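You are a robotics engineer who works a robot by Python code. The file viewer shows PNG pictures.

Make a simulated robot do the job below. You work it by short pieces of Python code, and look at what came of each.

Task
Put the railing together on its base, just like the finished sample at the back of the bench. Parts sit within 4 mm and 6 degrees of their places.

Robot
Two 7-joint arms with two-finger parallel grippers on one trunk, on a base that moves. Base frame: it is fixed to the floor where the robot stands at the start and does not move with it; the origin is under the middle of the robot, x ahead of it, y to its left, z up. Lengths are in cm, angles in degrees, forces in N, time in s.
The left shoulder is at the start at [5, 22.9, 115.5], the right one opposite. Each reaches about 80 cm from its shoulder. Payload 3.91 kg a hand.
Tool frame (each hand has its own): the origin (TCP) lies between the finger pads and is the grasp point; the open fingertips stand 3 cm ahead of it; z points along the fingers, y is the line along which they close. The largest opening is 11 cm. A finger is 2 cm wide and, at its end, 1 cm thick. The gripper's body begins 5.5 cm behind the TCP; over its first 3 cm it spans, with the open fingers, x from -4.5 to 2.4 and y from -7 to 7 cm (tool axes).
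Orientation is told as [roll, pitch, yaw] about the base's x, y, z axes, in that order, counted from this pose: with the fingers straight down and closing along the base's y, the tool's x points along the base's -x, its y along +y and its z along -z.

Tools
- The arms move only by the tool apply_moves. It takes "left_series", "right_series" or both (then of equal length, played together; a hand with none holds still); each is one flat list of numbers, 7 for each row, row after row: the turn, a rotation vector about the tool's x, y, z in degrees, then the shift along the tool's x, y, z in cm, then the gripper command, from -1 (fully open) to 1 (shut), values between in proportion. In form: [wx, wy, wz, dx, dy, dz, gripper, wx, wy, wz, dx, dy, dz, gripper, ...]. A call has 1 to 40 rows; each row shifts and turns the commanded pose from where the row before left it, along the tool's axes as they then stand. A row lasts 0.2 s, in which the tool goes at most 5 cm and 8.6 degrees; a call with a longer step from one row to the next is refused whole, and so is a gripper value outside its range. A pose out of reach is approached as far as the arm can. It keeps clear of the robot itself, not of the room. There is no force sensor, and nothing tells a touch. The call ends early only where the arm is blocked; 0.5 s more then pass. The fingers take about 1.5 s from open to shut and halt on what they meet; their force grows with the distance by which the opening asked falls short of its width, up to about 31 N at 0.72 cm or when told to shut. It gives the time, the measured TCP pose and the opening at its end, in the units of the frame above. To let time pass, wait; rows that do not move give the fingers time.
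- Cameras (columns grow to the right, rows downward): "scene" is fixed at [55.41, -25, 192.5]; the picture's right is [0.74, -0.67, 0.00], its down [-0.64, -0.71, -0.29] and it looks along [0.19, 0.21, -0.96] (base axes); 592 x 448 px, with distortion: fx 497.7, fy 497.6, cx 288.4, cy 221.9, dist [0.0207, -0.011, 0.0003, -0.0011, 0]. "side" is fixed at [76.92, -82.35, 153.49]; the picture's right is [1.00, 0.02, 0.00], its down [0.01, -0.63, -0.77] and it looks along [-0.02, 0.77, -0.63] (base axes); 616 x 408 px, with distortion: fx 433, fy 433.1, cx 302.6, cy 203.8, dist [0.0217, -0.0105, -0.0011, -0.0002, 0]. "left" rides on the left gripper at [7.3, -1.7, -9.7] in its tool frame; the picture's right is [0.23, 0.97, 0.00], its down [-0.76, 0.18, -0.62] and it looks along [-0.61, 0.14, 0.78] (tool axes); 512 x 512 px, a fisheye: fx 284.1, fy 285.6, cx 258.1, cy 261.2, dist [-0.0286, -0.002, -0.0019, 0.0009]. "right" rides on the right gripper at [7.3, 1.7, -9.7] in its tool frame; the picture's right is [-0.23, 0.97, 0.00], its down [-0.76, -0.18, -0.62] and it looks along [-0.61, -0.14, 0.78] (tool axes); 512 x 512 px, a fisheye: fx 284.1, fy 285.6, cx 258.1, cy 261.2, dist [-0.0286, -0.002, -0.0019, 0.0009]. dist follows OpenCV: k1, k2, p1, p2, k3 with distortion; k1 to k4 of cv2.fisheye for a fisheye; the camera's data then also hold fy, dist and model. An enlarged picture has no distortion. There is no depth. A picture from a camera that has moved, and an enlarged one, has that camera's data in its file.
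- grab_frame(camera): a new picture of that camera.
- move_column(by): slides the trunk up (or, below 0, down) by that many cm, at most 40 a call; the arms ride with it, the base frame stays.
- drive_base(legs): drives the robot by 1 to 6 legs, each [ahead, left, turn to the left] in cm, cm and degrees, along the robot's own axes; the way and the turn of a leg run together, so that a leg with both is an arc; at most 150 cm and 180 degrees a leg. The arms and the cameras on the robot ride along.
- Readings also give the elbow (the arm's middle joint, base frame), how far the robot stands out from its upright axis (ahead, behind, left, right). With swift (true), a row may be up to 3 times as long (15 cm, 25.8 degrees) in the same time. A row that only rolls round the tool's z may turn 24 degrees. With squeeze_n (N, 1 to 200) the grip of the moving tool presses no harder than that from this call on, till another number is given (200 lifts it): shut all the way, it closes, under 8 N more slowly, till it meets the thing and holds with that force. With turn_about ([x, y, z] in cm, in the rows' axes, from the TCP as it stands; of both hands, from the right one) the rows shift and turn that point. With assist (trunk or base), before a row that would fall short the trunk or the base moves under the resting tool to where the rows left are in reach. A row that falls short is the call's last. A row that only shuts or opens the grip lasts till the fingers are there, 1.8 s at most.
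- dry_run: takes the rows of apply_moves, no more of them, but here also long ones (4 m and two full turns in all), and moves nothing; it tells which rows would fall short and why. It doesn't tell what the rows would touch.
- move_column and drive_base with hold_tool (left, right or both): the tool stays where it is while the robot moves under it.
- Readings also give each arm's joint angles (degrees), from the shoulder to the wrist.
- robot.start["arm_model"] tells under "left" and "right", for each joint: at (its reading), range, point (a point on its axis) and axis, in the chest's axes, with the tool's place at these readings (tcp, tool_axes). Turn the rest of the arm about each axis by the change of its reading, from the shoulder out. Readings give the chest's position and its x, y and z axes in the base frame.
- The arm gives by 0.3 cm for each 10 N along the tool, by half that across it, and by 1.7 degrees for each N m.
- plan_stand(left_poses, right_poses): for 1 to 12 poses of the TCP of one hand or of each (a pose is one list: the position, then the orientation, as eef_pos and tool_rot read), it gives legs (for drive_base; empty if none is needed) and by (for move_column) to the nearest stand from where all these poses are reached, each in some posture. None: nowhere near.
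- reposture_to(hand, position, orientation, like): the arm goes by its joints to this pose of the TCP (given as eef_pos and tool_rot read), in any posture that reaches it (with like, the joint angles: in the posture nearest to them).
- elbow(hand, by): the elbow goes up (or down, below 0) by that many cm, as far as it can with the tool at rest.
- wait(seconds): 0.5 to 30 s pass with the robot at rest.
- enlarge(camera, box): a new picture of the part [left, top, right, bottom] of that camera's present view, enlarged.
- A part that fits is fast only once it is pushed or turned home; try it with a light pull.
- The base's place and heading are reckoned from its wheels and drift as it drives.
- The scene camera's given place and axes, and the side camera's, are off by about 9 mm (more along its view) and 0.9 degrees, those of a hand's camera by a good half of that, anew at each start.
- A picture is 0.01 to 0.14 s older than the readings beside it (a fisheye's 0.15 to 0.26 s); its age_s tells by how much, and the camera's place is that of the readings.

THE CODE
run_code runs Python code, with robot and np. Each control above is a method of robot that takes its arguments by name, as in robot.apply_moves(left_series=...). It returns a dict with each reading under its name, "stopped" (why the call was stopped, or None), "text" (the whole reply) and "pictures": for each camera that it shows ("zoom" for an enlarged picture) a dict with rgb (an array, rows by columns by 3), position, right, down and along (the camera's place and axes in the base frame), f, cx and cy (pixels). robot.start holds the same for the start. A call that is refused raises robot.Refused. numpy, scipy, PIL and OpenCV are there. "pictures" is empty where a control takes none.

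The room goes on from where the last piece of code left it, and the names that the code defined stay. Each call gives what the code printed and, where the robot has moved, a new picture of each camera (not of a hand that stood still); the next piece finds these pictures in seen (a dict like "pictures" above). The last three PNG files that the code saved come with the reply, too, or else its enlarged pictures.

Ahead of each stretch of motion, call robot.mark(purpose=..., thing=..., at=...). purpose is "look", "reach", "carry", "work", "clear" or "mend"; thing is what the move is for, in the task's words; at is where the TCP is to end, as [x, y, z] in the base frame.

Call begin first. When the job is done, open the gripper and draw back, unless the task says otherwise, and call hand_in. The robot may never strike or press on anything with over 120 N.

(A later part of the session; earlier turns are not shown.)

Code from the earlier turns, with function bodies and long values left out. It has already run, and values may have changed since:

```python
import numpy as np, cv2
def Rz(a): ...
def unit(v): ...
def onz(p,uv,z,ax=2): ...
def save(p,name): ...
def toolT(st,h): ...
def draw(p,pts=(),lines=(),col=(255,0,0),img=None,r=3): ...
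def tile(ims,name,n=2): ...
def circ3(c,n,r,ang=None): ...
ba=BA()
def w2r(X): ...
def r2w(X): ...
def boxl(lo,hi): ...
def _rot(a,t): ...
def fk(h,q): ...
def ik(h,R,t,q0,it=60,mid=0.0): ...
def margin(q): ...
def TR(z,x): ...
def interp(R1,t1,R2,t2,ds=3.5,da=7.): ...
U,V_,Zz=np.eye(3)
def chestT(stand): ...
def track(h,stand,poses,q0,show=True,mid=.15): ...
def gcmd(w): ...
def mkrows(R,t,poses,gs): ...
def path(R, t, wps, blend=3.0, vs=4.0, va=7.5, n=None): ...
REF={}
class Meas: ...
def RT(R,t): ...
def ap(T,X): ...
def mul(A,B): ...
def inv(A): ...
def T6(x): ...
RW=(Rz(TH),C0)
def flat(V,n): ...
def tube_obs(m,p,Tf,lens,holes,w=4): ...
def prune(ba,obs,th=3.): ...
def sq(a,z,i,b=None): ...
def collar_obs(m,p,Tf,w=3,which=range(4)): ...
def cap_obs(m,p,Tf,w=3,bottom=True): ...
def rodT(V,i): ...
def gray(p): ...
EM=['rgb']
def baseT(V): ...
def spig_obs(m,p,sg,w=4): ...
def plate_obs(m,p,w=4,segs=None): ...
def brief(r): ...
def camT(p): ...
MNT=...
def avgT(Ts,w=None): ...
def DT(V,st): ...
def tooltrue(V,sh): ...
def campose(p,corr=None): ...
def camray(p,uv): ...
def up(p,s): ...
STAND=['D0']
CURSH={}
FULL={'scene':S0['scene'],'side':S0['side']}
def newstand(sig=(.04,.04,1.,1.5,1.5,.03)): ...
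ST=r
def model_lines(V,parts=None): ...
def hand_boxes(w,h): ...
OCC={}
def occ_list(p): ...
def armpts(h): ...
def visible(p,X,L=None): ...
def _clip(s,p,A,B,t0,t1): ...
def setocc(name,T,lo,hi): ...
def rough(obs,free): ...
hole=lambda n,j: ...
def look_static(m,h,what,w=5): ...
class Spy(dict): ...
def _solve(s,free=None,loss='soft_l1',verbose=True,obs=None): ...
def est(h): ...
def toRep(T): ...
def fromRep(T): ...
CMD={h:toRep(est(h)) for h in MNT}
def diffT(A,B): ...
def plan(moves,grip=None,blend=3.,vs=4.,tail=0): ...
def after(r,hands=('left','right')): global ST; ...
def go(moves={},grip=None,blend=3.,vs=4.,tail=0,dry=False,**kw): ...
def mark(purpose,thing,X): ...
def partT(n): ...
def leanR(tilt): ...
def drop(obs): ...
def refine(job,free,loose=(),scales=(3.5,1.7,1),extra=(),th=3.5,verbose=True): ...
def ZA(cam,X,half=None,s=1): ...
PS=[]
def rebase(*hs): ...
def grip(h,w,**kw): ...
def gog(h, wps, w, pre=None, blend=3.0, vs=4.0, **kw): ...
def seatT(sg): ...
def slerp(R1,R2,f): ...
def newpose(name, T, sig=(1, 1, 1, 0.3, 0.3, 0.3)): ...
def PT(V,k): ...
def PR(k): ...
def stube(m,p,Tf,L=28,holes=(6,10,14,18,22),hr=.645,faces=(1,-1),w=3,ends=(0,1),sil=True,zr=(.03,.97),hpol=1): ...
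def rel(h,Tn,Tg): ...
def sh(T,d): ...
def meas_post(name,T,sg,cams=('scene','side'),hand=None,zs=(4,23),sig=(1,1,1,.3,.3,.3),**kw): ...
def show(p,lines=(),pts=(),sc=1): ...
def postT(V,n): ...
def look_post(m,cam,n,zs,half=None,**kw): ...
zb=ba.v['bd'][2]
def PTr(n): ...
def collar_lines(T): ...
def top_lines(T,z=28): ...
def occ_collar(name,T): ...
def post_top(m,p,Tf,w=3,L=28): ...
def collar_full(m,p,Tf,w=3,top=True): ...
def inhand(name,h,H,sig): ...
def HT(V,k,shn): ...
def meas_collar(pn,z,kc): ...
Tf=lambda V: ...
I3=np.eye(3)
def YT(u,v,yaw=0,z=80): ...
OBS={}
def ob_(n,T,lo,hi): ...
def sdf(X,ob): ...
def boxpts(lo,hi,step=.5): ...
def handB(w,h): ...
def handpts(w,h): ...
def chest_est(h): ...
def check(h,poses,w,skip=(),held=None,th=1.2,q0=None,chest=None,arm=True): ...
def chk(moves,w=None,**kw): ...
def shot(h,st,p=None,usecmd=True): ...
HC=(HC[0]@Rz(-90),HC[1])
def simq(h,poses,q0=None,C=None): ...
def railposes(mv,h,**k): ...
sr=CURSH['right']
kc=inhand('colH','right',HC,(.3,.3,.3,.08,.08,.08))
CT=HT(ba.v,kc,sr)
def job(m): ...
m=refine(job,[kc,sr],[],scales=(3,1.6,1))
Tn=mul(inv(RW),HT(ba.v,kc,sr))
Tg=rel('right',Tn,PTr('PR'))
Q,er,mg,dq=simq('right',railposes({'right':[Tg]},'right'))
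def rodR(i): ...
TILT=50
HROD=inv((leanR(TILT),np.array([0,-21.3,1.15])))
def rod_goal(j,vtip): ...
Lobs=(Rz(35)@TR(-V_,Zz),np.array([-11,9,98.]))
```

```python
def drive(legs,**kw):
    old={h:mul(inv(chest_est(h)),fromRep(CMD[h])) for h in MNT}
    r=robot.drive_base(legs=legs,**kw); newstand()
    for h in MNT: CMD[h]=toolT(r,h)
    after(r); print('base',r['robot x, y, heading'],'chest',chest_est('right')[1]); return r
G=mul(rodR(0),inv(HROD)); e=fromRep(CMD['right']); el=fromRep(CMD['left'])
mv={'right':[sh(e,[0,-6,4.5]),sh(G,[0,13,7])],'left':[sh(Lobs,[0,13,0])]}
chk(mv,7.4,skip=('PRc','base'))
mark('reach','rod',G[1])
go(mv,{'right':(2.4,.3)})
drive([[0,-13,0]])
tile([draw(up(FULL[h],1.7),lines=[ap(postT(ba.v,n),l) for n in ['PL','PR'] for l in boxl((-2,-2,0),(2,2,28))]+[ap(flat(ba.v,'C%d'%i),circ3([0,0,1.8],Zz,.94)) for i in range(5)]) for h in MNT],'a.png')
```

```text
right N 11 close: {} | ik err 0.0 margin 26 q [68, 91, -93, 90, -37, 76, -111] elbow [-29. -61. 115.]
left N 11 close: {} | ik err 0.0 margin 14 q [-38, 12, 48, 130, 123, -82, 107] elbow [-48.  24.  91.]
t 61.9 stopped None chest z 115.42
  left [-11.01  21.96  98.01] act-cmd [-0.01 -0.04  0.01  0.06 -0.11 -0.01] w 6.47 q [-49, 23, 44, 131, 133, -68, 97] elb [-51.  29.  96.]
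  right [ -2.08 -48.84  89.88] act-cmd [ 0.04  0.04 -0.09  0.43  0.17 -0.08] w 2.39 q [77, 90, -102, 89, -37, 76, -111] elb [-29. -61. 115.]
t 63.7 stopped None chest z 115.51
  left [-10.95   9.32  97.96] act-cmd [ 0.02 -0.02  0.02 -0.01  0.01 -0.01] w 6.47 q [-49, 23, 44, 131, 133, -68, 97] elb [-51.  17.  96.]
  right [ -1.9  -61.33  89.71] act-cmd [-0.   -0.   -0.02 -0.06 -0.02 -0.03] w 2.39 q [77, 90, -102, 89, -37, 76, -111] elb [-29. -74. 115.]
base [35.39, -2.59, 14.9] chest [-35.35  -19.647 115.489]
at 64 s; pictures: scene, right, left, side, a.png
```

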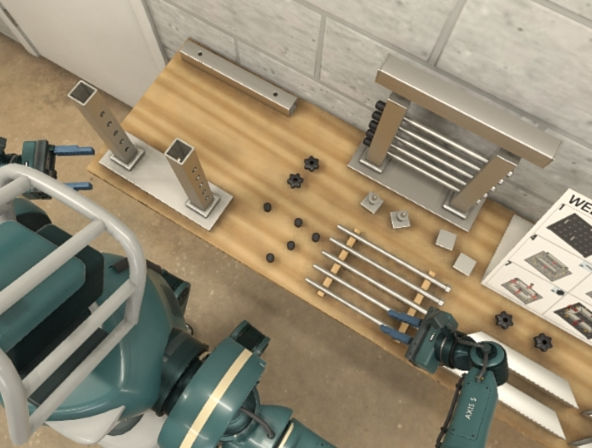

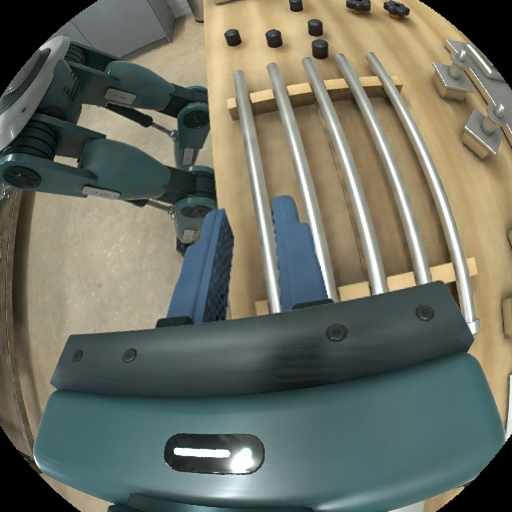

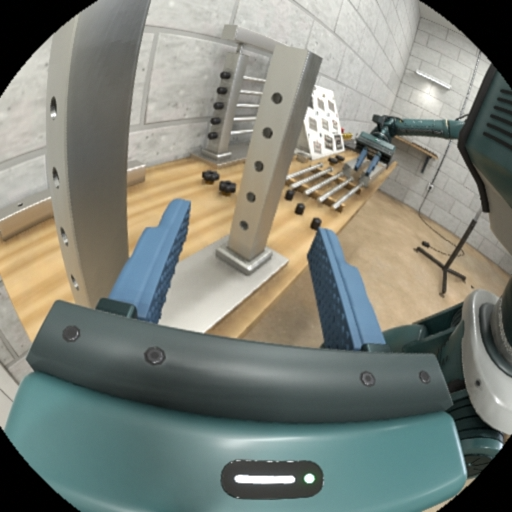

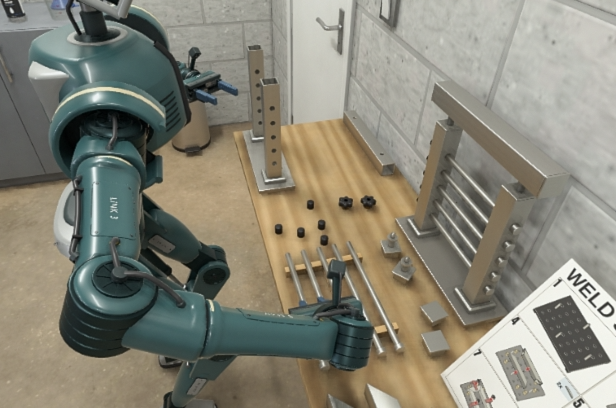

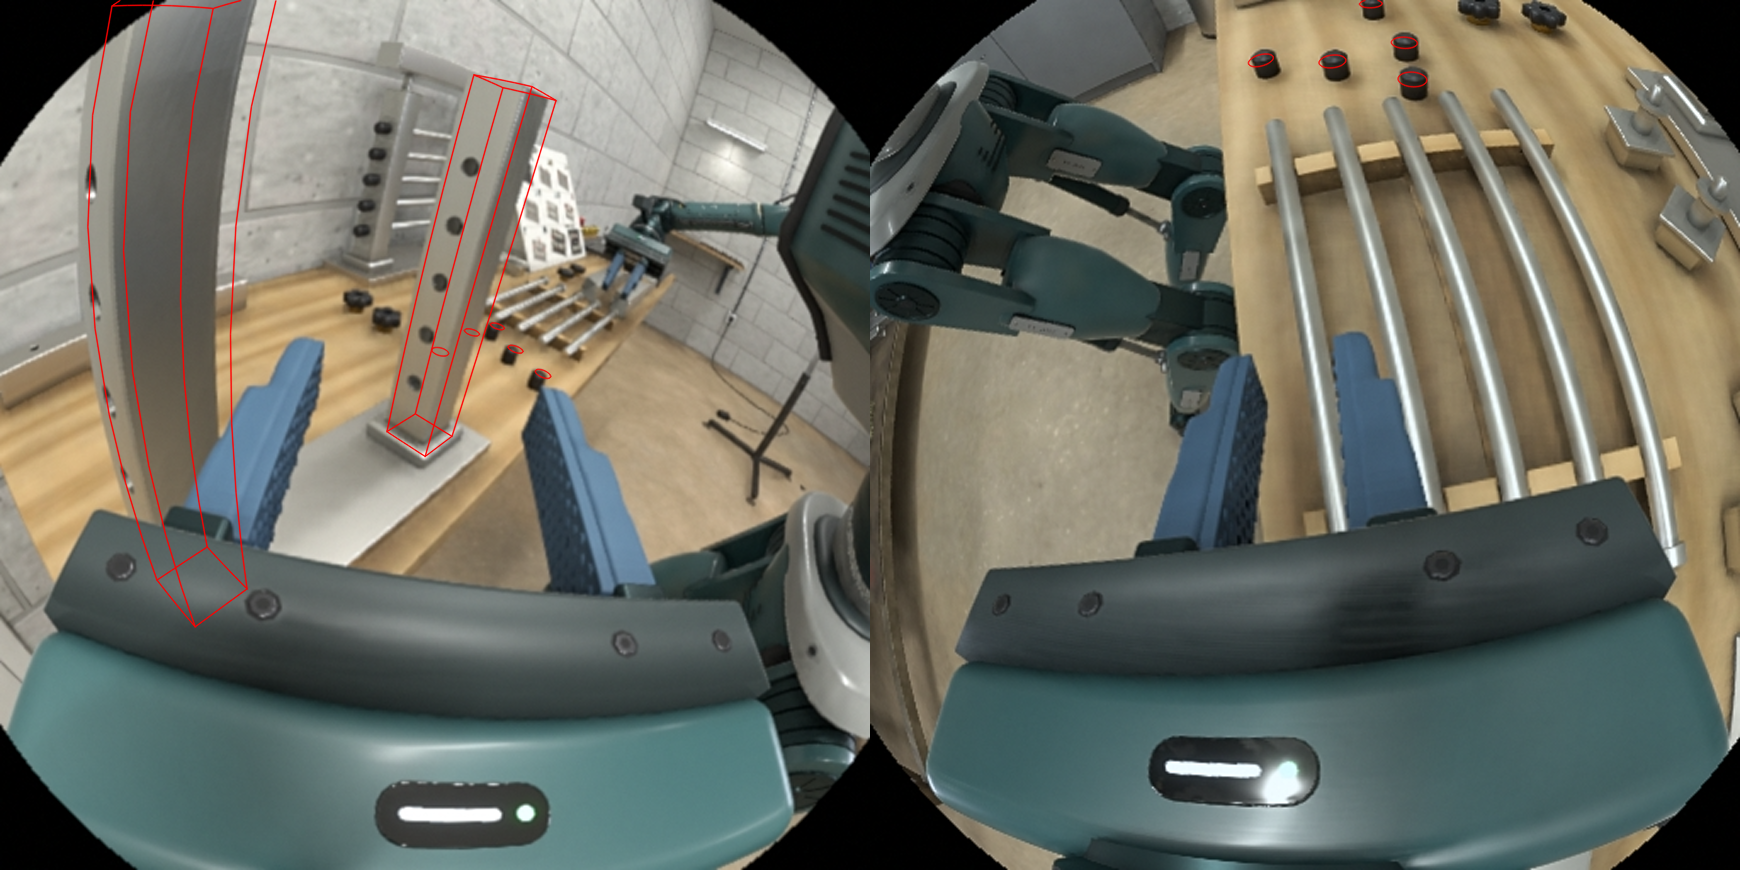

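```python
ul,ur=up(FULL['left'],1.7),up(FULL['right'],1.7); PRt=postT(ba.v,'PR'); PLt=postT(ba.v,'PL')
D=STAND[-1]
rough([(ul,(471,166),ap(PRt,[0,2,22])),(ul,(415,382),ap(PRt,[0,2,6])),(ul,(91,182),ap(PLt,[0,2,22])),(ul,(94,297),ap(PLt,[0,2,18])),(ur,(1265-870,64),ap(flat(ba.v,'C0'),[0,0,1])),(ur,(1413-870,84),ap(flat(ba.v,'C2'),[0,0,1]))],[D])
sl,sr=CURSH['left'],CURSH['right']
def job(m):
    PS[:]=look_post(m,'left','PR',[22,8],50,ends=(1,))+look_post(m,'left','PL',[20],70,ends=(1,))+look_static(m,'right',['C0123'],3)
    look_static(m,'left',['C01'],3)
    for n in ['PL','PR']:
        for c in ['scene','side']: look_post(m,c,n,[9,23],ends=(1,))
m=refine(job,[D,sl,sr,'PL','PR']); ba.show(D,sl,sr,'PL','PR'); OB_h9=m.new
def rod_lines(T,Ls=27.8):
    return [ap(T,circ3([0,y,0],V_,r)) for y,r in [(0,.45),(-.15,.6),(-Ls,.9),(-Ls-1,.9)]]
rt=ZA('right',ap(rodT(ba.v,1),[0,-2,0]),55); rm=ZA('right',ap(rodT(ba.v,0),[0,-12,0]),55)
ims=[m.img(p) for p in PS]+[draw(rt,lines=[l for i in range(5) for l in rod_lines(rodT(ba.v,i))]),rm['rgb']]
tile(ims,'a.png',3)
tile([draw(up(REF[c,n],1.5),lines=[l for i in range(5) for l in rod_lines(rodT(ba.v,i))]) for n in ['tips','heads'] for c in ['scene','side']],'b.png')
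```

```text
cost 2.0 n 12 it 4
D2 [-0.016 -0.045  0.138  0.721  0.084 -0.012] +- [0.039 0.04  0.217 0.109 0.058 0.026]
cost 143.1 n 632 it 0
D2 [-0.005 -0.041  0.18   0.649  0.089 -0.017] +- [0.037 0.037 0.1   0.1   0.101 0.029]
s34l [ 0.01  -0.046  0.057  0.112 -0.02   0.003] +- [0.088 0.054 0.051 0.034 0.102 0.099]
s35r [ 0.017 -0.01   0.009 -0.027 -0.023  0.004] +- [0.095 0.092 0.09  0.076 0.101 0.097]
PL [ 0.035  0.02  -0.383] +- [0.007 0.006 0.195]
PR [0.029 0.04  0.095] +- [0.006 0.004 0.154]
at 64 s; pictures: a.png, b.png
```

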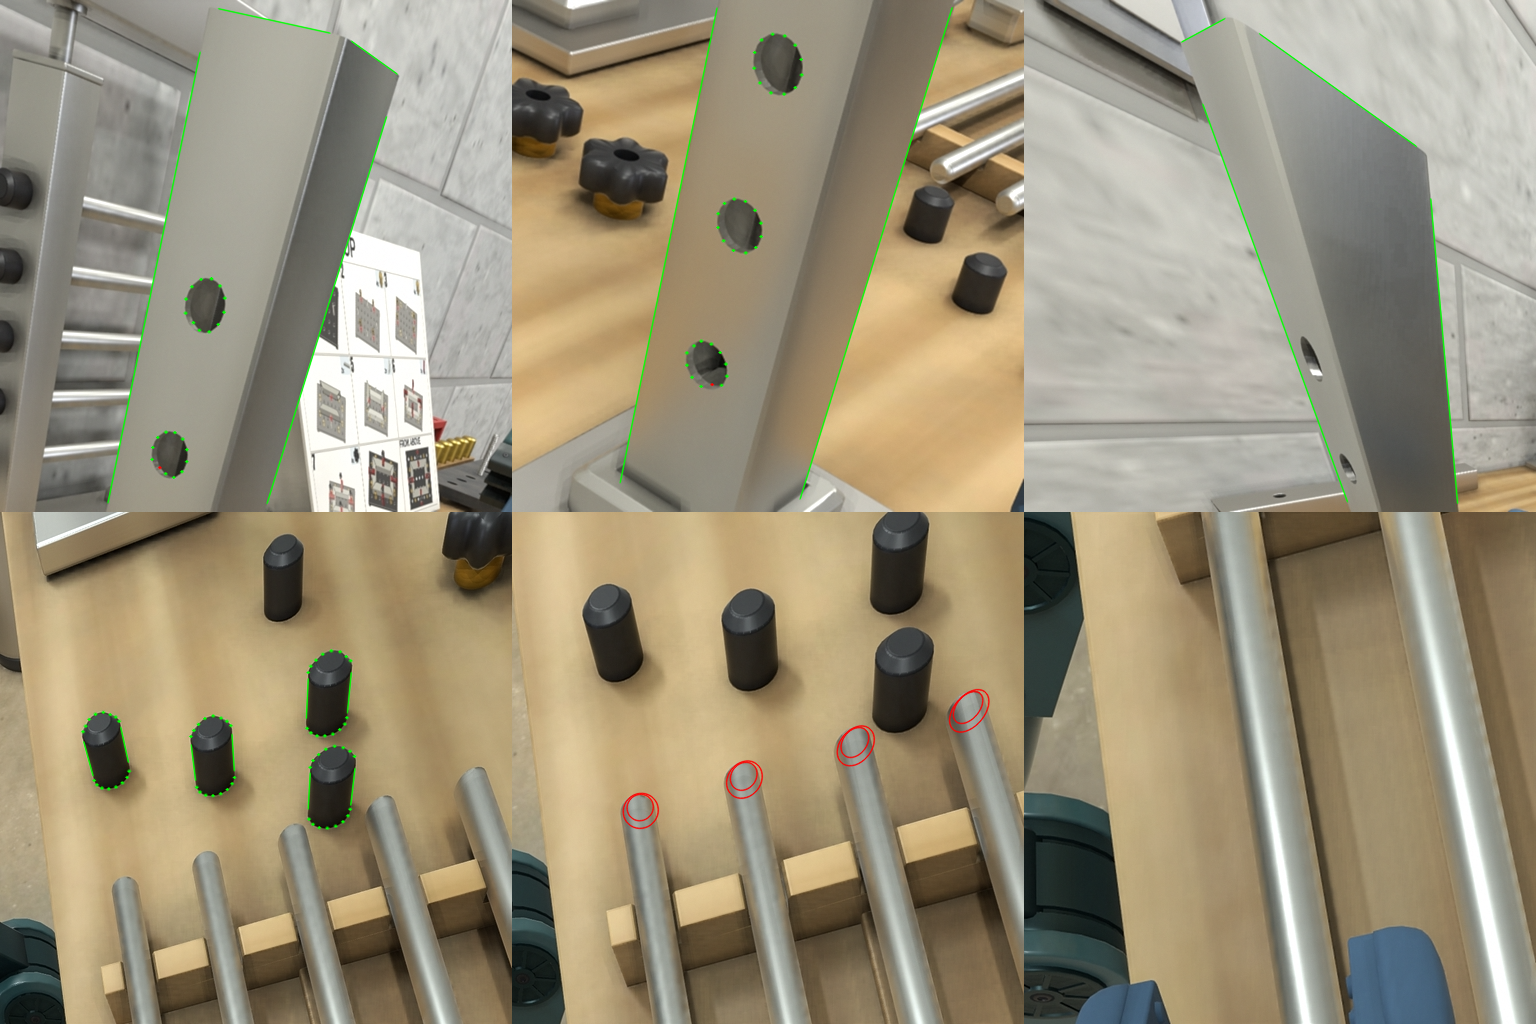

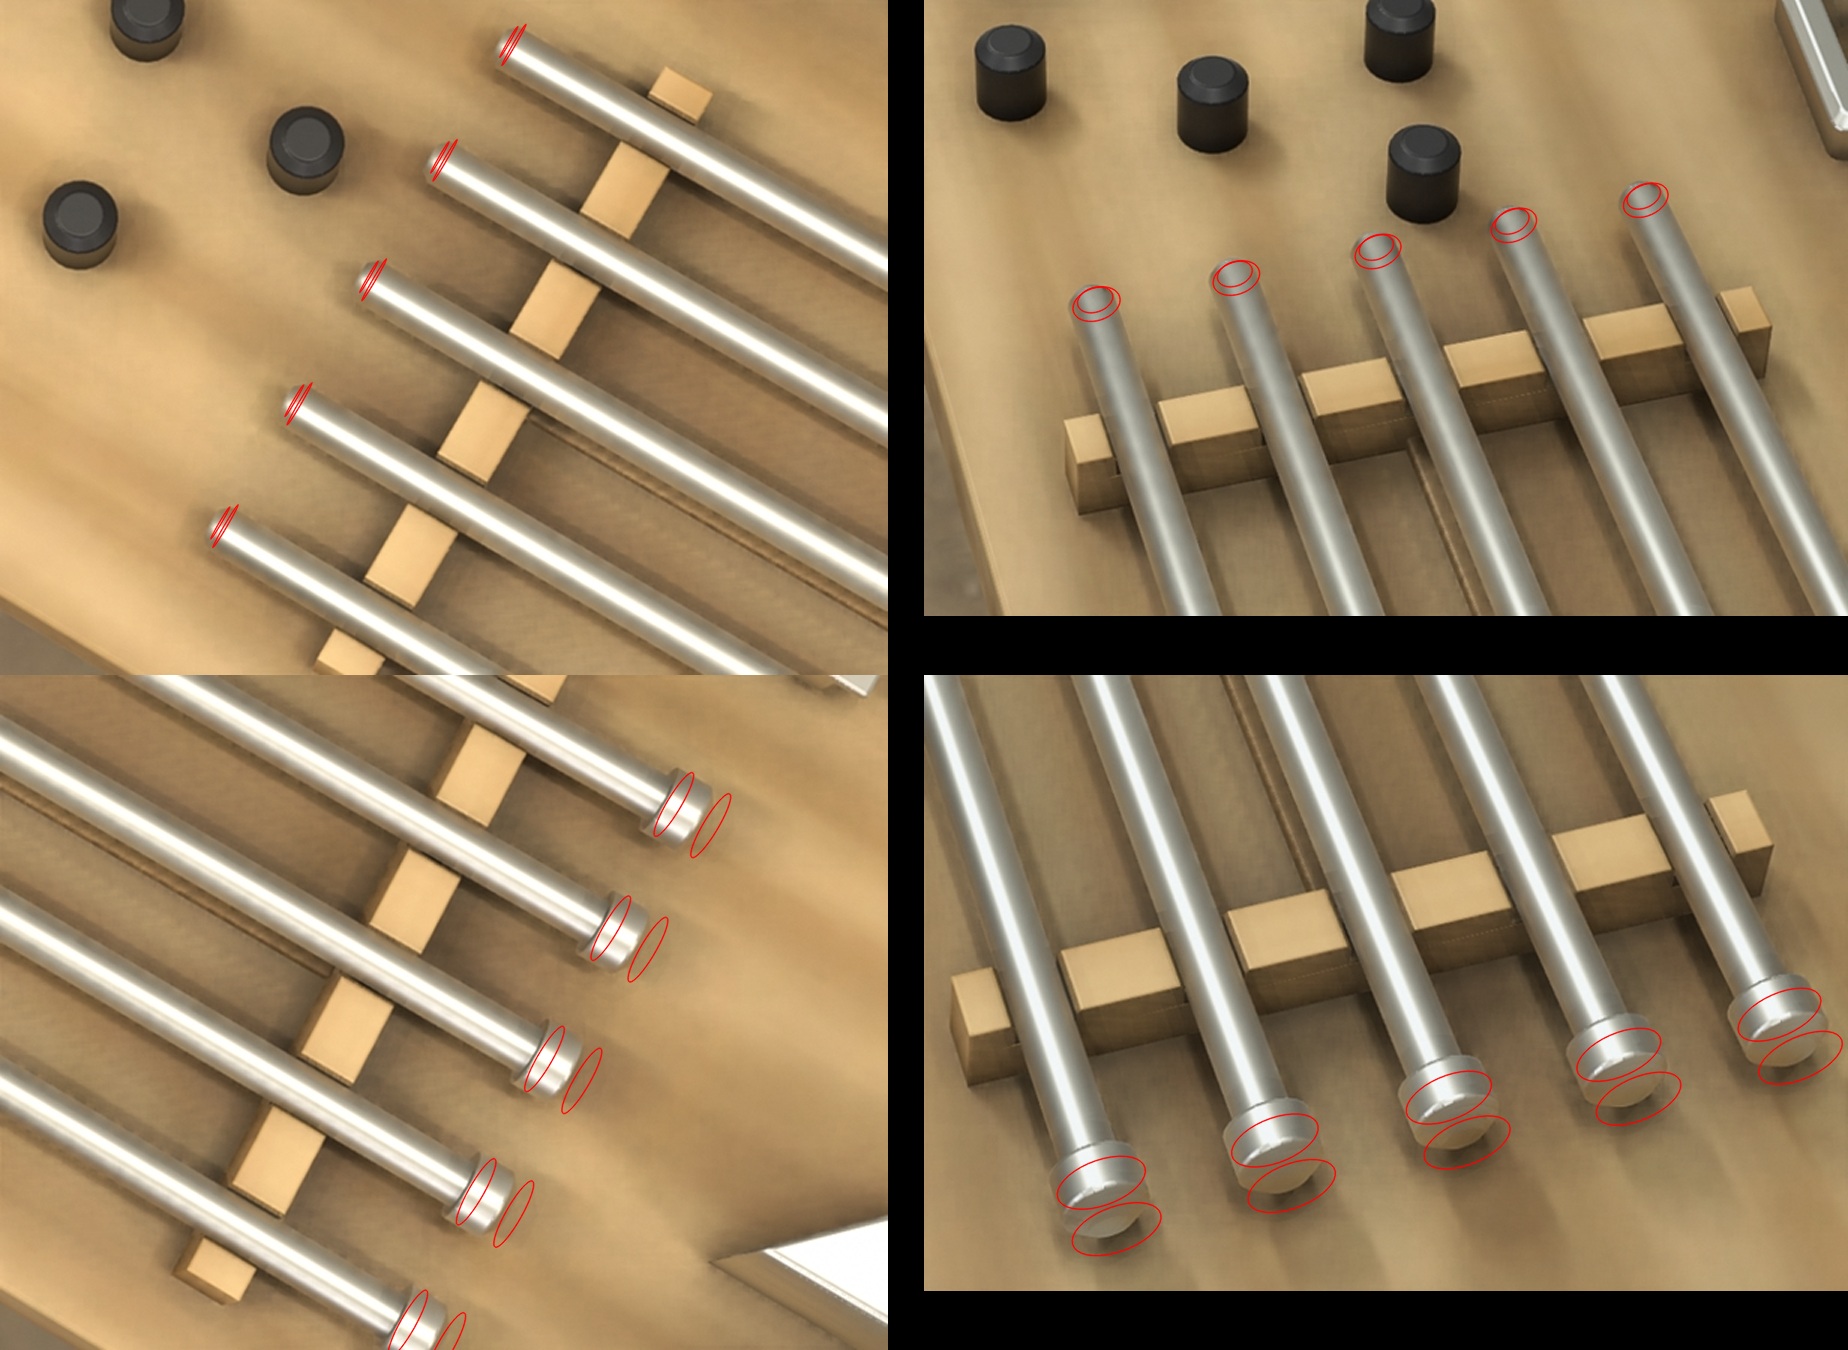

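```python
ut,uh=up(REF['scene','tips'],1.5),up(REF['scene','heads'],1.5)
tips=[w2r(onz(ut,u,81.8)) for u in [(214,522),(288,400),(362,276),(432,157),(501,41)]]
heads=[w2r(onz(uh,(u[0],u[1]-675),81.8)) for u in [(401,1318),(464,1184),(533,1052),(599,922),(662,798)]]
for i,(a,b) in enumerate(zip(tips,heads)):
    d=a-b; yaw=np.degrees(np.arctan2(-d[0],d[1])); print(a,b,np.linalg.norm(d),yaw); ba.v['rod%d'%i]=np.array([a[0],a[1],yaw])
ba.v['rod']=np.array([.59,81.8-ba.v['zt'][0],27.6,.93,.95])
print('rack edge',w2r(onz(uh,(299,1052-675),82.15)),w2r(onz(uh,(352,1078-675),82.15)))
for i in range(5):
    Tr=rodR(i); ob_('rod%d'%i,Tr,(-.58,-27.6,-.58),(.58,0,.58)); ob_('head%d'%i,Tr,(-.9,-28.55,-.9),(.9,-27.6,.9))
ob_('rackB',YT(-2.05,-64.0,1.3),(-2.2,-.65,0),(16.6,.65,2.2))
HROD=inv((leanR(TILT),np.array([0,-21.6,1.1])))
G=mul(rodR(0),inv(HROD)); check('right',[sh(G,[0,0,3]),G],2.4); print(diffT(est('right'),G))
def rod_sil(T,r=.59): return None
rm=ZA('right',ap(rodT(ba.v,0),[0,-12,0]),55)
def silh(p,T,r,y0,y1):
    A,B=ap(T,[[0,y0,0],[0,y1,0]]); t=campose(p)[1]; ax=unit(B-A); e=A-t; e=e-ax*(e@ax); D=np.linalg.norm(e); n=unit(np.cross(ax,e))
    return [np.array([A,B])+r*(s*n*np.sqrt(1-(r/D)**2)-e/D*r/D) for s in (1,-1)]
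tile([draw(p,lines=[l for i in range(3) for y in (-1,-6,-11,-16) for l in silh(p,rodT(ba.v,i),.59,y,y-1.5)]) for p in (rm,rt)],'a.png')
```

```text
[ -2.581 -40.452  81.8  ] [ -1.958 -68.198  81.8  ] 27.752363368297324 1.2869026277421078
[  0.999 -40.394  81.8  ] [  1.6   -68.007  81.8  ] 27.619128600451134 1.2464620887678701
[  4.682 -40.308  81.8  ] [  5.254 -67.956  81.8  ] 27.654228801195586 1.1858573907819683
[  8.261 -40.203  81.8  ] [  8.89  -67.866  81.8  ] 27.670439419295757 1.301526504814708
[ 11.817 -40.115  81.8  ] [ 12.416 -67.779  81.8  ] 27.671071744200585 1.2407267748837059
rack edge [  2.157 -63.142  82.15 ] [  2.295 -64.509  82.15 ]
right N 2 close: {('rod0', 'hand'): (0.62, 1), ('rod1', 'hand'): (0.33, 1), ('bench', 'hand'): (0.21, 1), ('rackB', 'hand'): (0.34, 1)} | ik err 0.0 margin 43 q [67, 83, -104, 82, -33, 70, -121] elbow [-26. -74. 113.]
[ 0.074 -0.283 -6.735 -0.588 -0.22   0.362]
at 64 s; pictures: a.png
```

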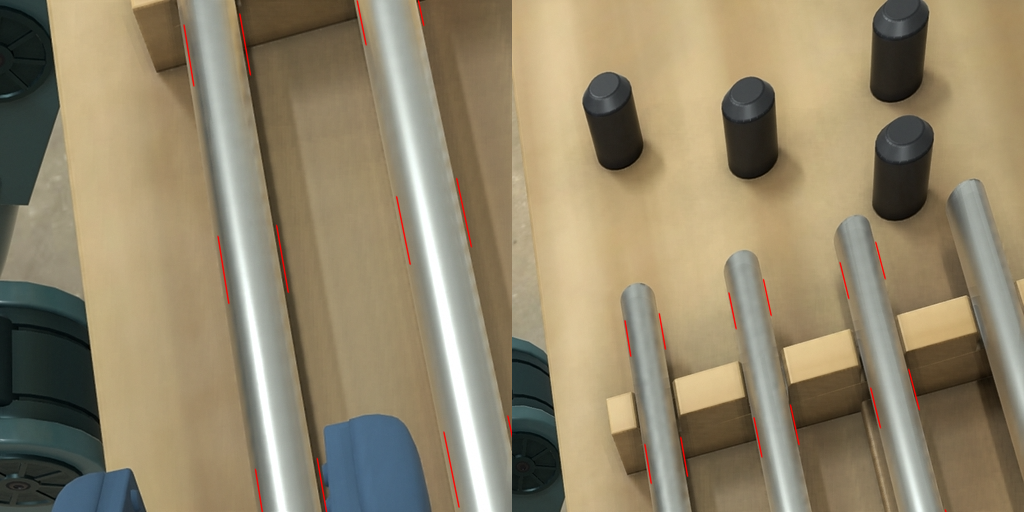

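```python
HROD=inv((leanR(TILT),np.array([0,-21.4,1.1]))); rebase('right','left')
def axisT(j):
    a=ap(PTr('PR'),[0,0,6+4*j]); b=ap(PTr('PL'),[0,0,6+4*j]); y=unit(b-a); x=unit(np.cross(y,Zz)); return (np.stack([x,y,np.cross(x,y)],1),a)
def rod_goal(j,d,dz=0): # tip d past the right post's outer face
    return mul(axisT(j),(I3,np.array([0,d-2,dz])))
def pick_rod(i,j):
    G=mul(rodR(i),inv(HROD)); mark('reach','rod',G[1])
    if gog('right',[sh(G,[0,0,3])+(3.,),G+(1.5,)],0,pre=2.1,blend=1) is None: return
    OBS.pop('rod%d'%i); OBS.pop('head%d'%i)
def carry_rod(j,H=None):
    H=H or HROD; Tt=mul(rod_goal(j,-.7),inv(H)); e=fromRep(CMD['right'])
    mv={'right':[sh(e,[0,0,4]),sh(Tt,[0,-5,0]),Tt+(2.,)]}
    chk(mv,1.2,held=ap(H,boxpts((-.6,-28.5,-.6),(.6,0,.6))),skip=('rackA','rackB'),th=.6)
    mark('carry','rod',mul(rod_goal(j,17.3),inv(H))[1]); go(mv)
pick_rod(0,0); carry_rod(0)
```

```text
t 66.2 stopped None chest z 115.38
  right [ -2.11 -61.87  82.89] act-cmd [-0.01 -0.02 -0.01  0.15 -0.05  0.13] w 1.14 q [69, 83, -106, 82, -32, 70, -122] elb [-26. -74. 113.]
right N 11 close: {} | ik err 0.0 margin 26 q [68, 68, -94, 118, -62, 39, -66] elbow [-18. -71. 110.]
t 68.9 stopped None chest z 115.32
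  right [  0.04 -34.95  88.49] act-cmd [ 0.02 -0.02  0.03  0.04 -0.01  0.12] w 1.14 q [79, 68, -106, 118, -57, 36, -69] elb [-18. -71. 112.]
at 69 s; pictures: scene, right, left, side
```

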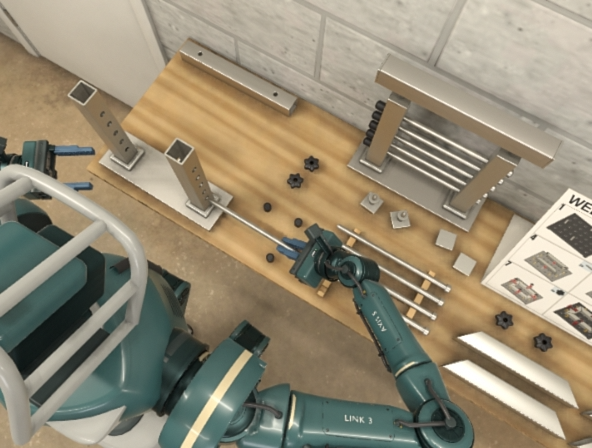

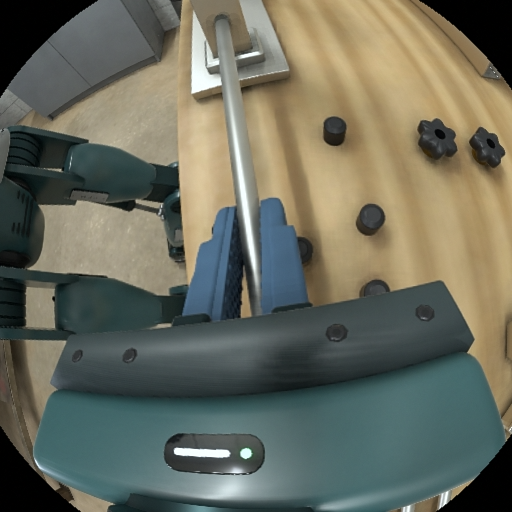

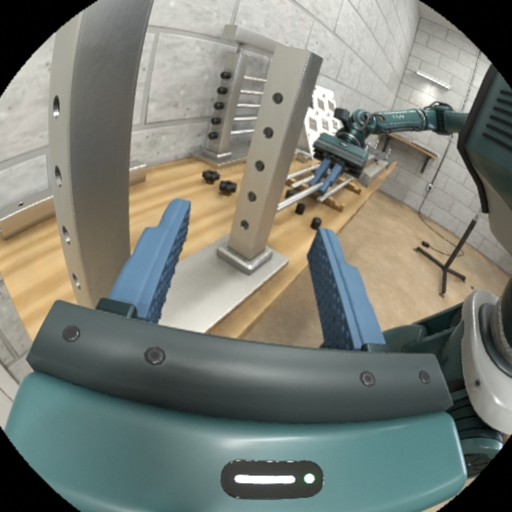

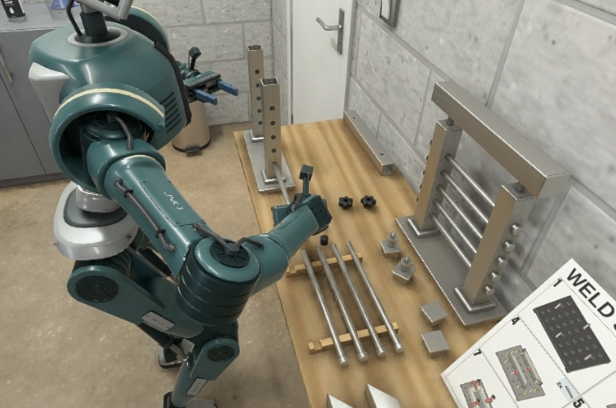

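```python
shot('left',ST); sl,sr=CURSH['left'],CURSH['right']
kr=inhand('rodH','right',HROD,(.5,.01,.2,.05,.15,.1)); Tf=lambda V:HT(V,kr,sr); T=Tf(ba.v)
ps=[ZA('right',ap(T,[0,-1,0]),30),ZA('left',ap(T,[0,-6,0]),43),ZA('scene',ap(T,[0,-1,0]),30),ZA('side',ap(T,[0,-1,0]),30),ZA('right',ap(T,[0,-12,0]),60),ZA('scene',ap(T,[0,-10,0]))]
def ov(p,T,j): return draw(p,lines=[l for y in (-.3,-4,-8,-12,-16) for l in silh(p,T,.585,y,y-1)]+[ap(T,circ3([0,-.2,0],V_,.585))[:]],img=draw(p,lines=[ap(postT(ba.v,'PR'),circ3([0,-2,6+4*j],V_,.645))],col=(0,255,0)))
tile([ov(p,T,0) for p in ps],'a.png',3); tile([p['rgb'] for p in ps],'b.png',3)
```

```text
at 69 s; pictures: a.png, b.png
```

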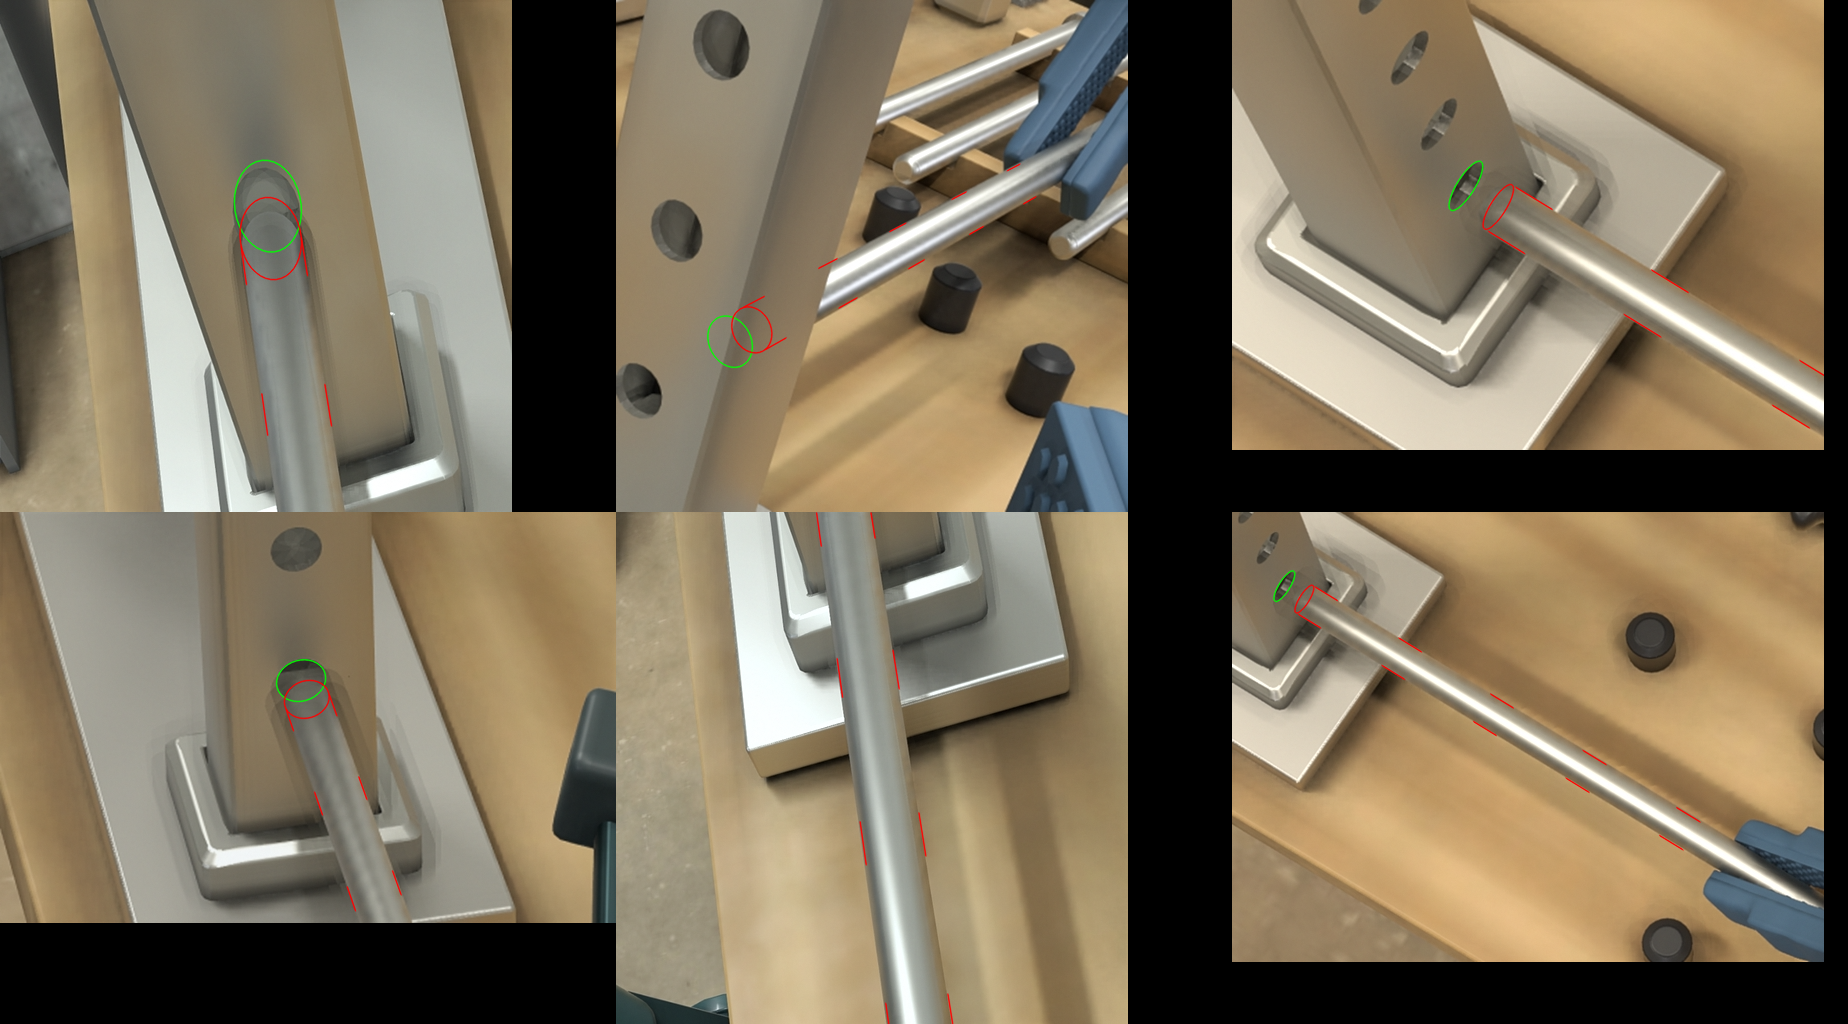

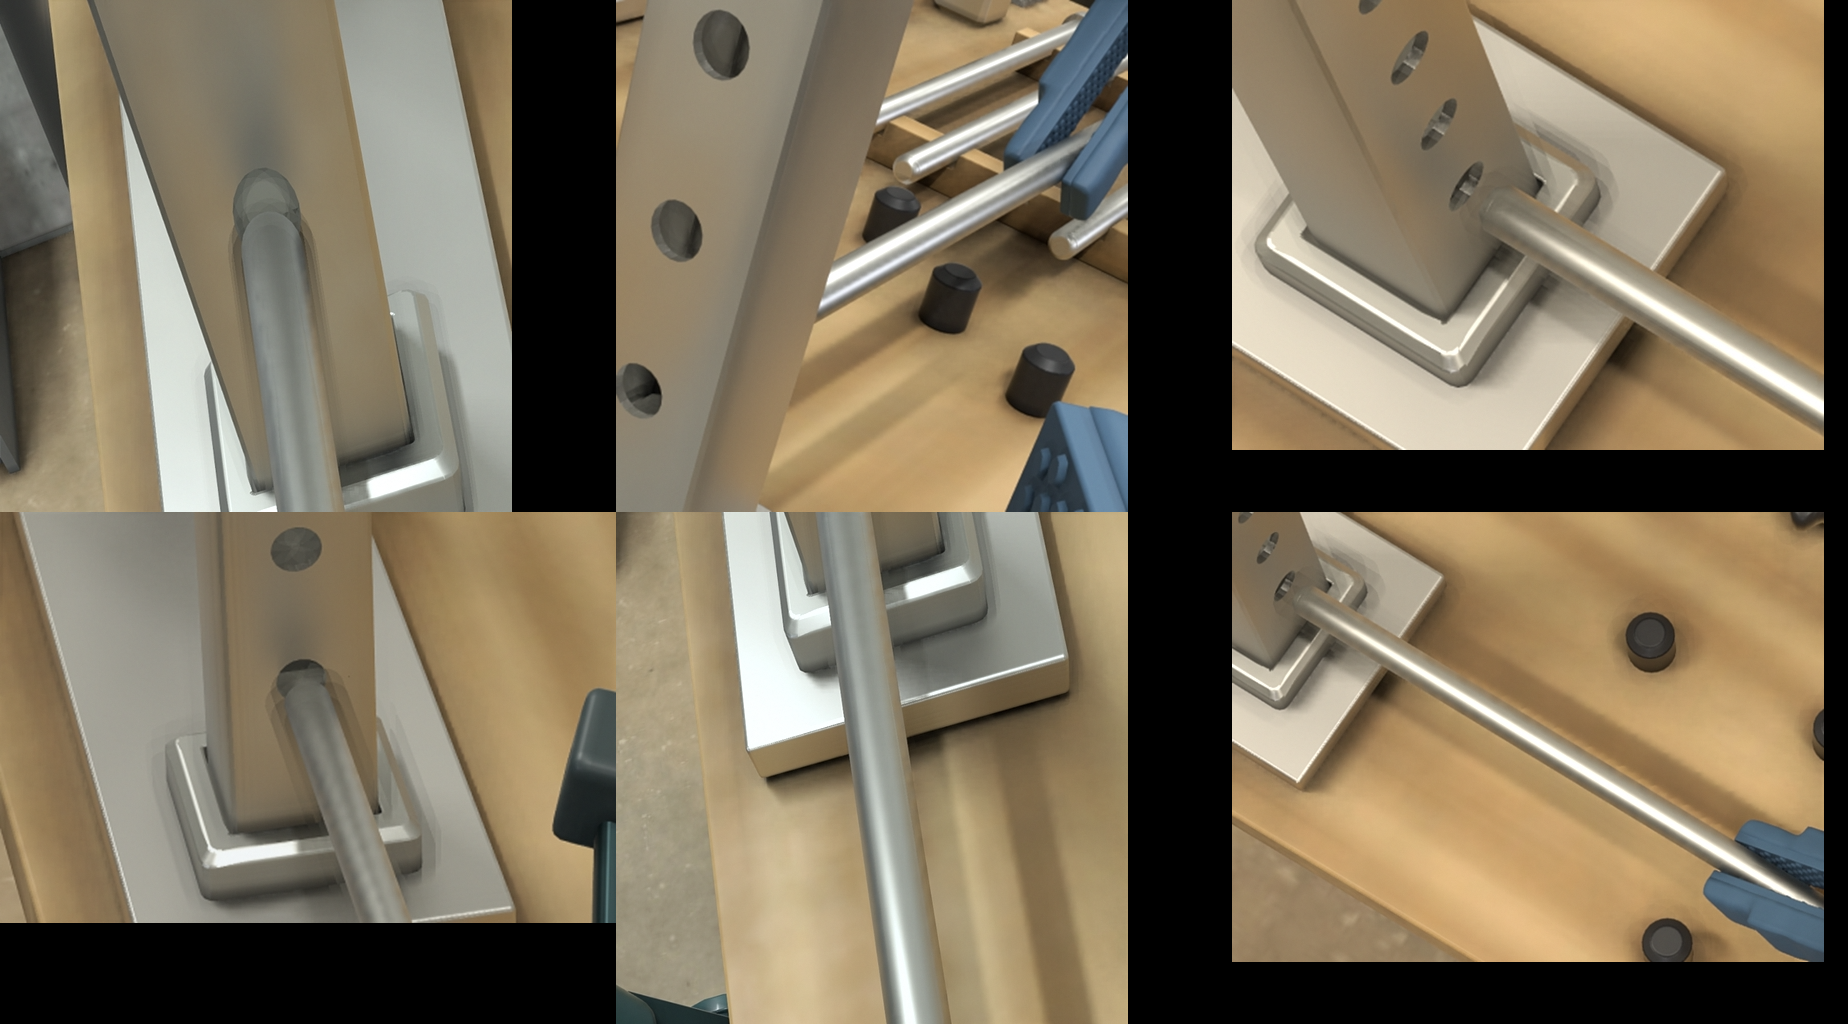

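```python
RR=.585
def rod_obs(m,p,Tf,segs,w=3,tip=False,px=1.2):
    EM[0]='log'
    for y0,y1 in segs: m.cyl(p,lambda V,y0=y0,y1=y1:(ap(Tf(V),[0,y0,0]),ap(Tf(V),[0,y1,0]),RR),'rod',w=w,t0=0,t1=1,px=px)
    EM[0]='rgb'
    if tip: m.circ(p,lambda V:(ap(Tf(V),[0,-.2,0]),Tf(V)[0][:,1],RR),'tip',w=w,ang=tip,px=2)
def occ_rod(name,T): setocc(name,T,(-.42,-28,-.42),(.42,-.1,.42))
def meas_rod_entry(j,H):
    shot('left',ST); sl,sr=CURSH['left'],CURSH['right']
    kr=inhand('rodH','right',H,(.5,.01,.25,.05,.12,.12)); Tf=lambda V:HT(V,kr,sr); T=Tf(ba.v)
    def job(m):
        setocc('rod',Tf(ba.v),(-.62,-28,-.62),(.62,.0,.62)); PS[:]=[]
        p1=ZA('right',ap(T,[0,-1,0]),40); stube(m,p1,lambda V:postT(V,'PR'),ends=(),zr=(.08,.97))
        p2=ZA('left',ap(T,[0,-6,0]),43); stube(m,p2,lambda V:postT(V,'PR'),ends=(),zr=(.08,.97)); look_post(m,'left','PR',[22],50,ends=(1,)); look_post(m,'left','PL',[20],70,ends=(1,))
        for c in ['C4','C3']: look_static(m,'right',[c],3)
        p5=ZA('right',ap(T,[0,-12,0]),60); plate_obs(m,p5,3)
        OCC.pop('rod')
        rod_obs(m,p1,Tf,[(-.5,-2.5),(-2.5,-6)]); rod_obs(m,p2,Tf,[(-3,-8),(-8,-13),(-13,-17)]); rod_obs(m,p5,Tf,[(-8,-12),(-12,-16)])
        p3=ZA('scene',ap(T,[0,-8,0])); rod_obs(m,p3,Tf,[(-.5,-4),(-4,-10),(-10,-16)],w=2)
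        p4=ZA('side',ap(T,[0,-3,0])); rod_obs(m,p4,Tf,[(-.5,-4),(-4,-9)],w=2)
        PS.extend([p1,p2,p5,p3,p4])
    m=refine(job,[kr,sl,sr],scales=(1.6,1)); ba.show(kr,sl,sr); tile([m.img(p) for p in PS],'a.png',3)
    Tn=mul(inv(RW),Tf(ba.v)); print('rod - hole',diffT(rod_goal(j,0),Tn)); drop(m.new); return Tn,kr
Tn,kr=meas_rod_entry(0,HROD)
```

```text
cost 51.4 n 179 it 0
rodH_12 [-0.122  0.     0.019 -0.035 -0.    -0.078] +- [0.215 0.01  0.071 0.013 0.12  0.042]
s39l [ 0.003  0.03   0.052 -0.025 -0.109 -0.229] +- [0.075 0.068 0.044 0.025 0.028 0.023]
s37r [ 0.033 -0.029 -0.091  0.098  0.047  0.201] +- [0.072 0.089 0.057 0.029 0.019 0.025]
rod - hole [-0.023 -0.553 -0.026 -0.094 -0.066  0.281]
at 69 s; pictures: a.png
```

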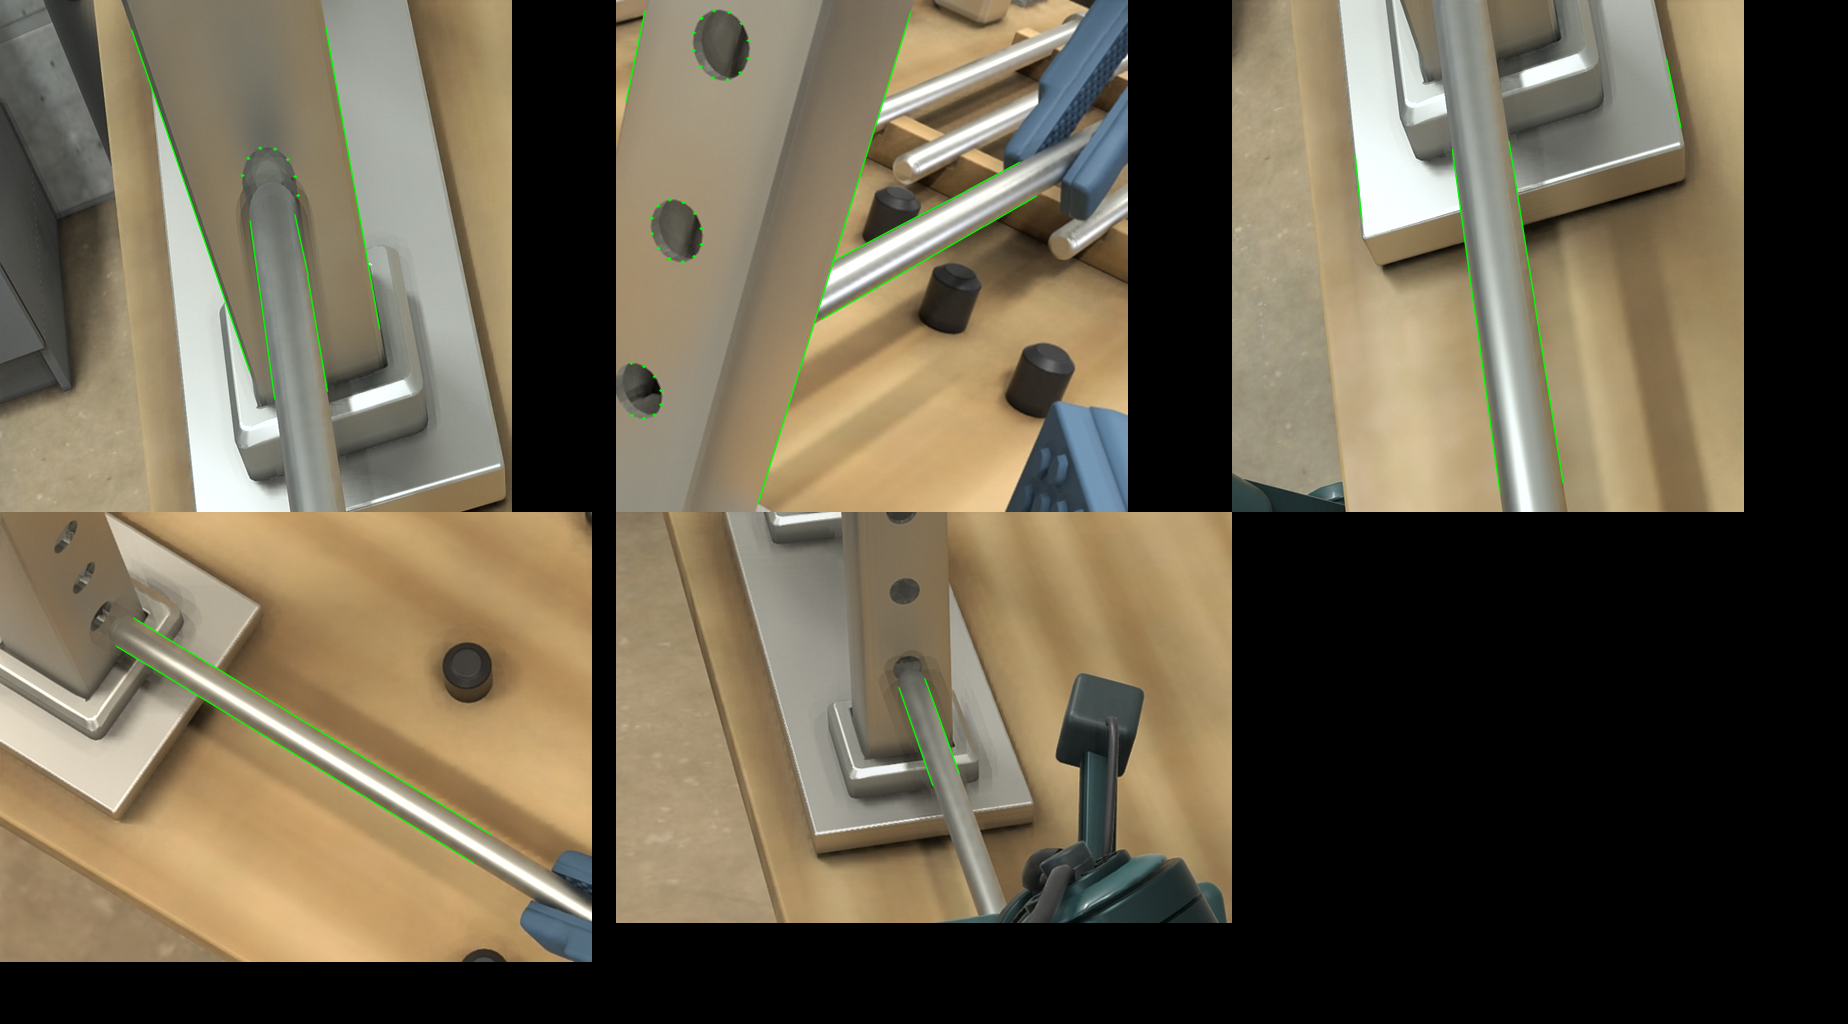

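```python
def rodcmd(Tn,j): 
    C=mul(inv(Tn),fromRep(CMD['right'])); return lambda d,dz=0: mul(rod_goal(j,d,dz),C)
rc_=rodcmd(Tn,0); mark('work','rod',rc_(17.3)[1])
go({'right':[rc_(-.3)+(.3,),rc_(1.2)+(.5,)]},blend=.2)
tile([ZA('right',ap(HT(ba.v,kr,CURSH['right']),[0,-1,0]),40)['rgb'],ZA('side',r2w([0,-13,88]),30)['rgb']],'a.png')
```

```text
t 70.3 stopped None chest z 115.32
  right [ -0.05 -33.19  88.47] act-cmd [ 0.02 -0.01  0.01  0.07  0.15  0.01] w 1.14 q [79, 65, -107, 119, -60, 33, -64] elb [-16. -70. 112.]
at 70 s; pictures: scene, right, side, a.png
```

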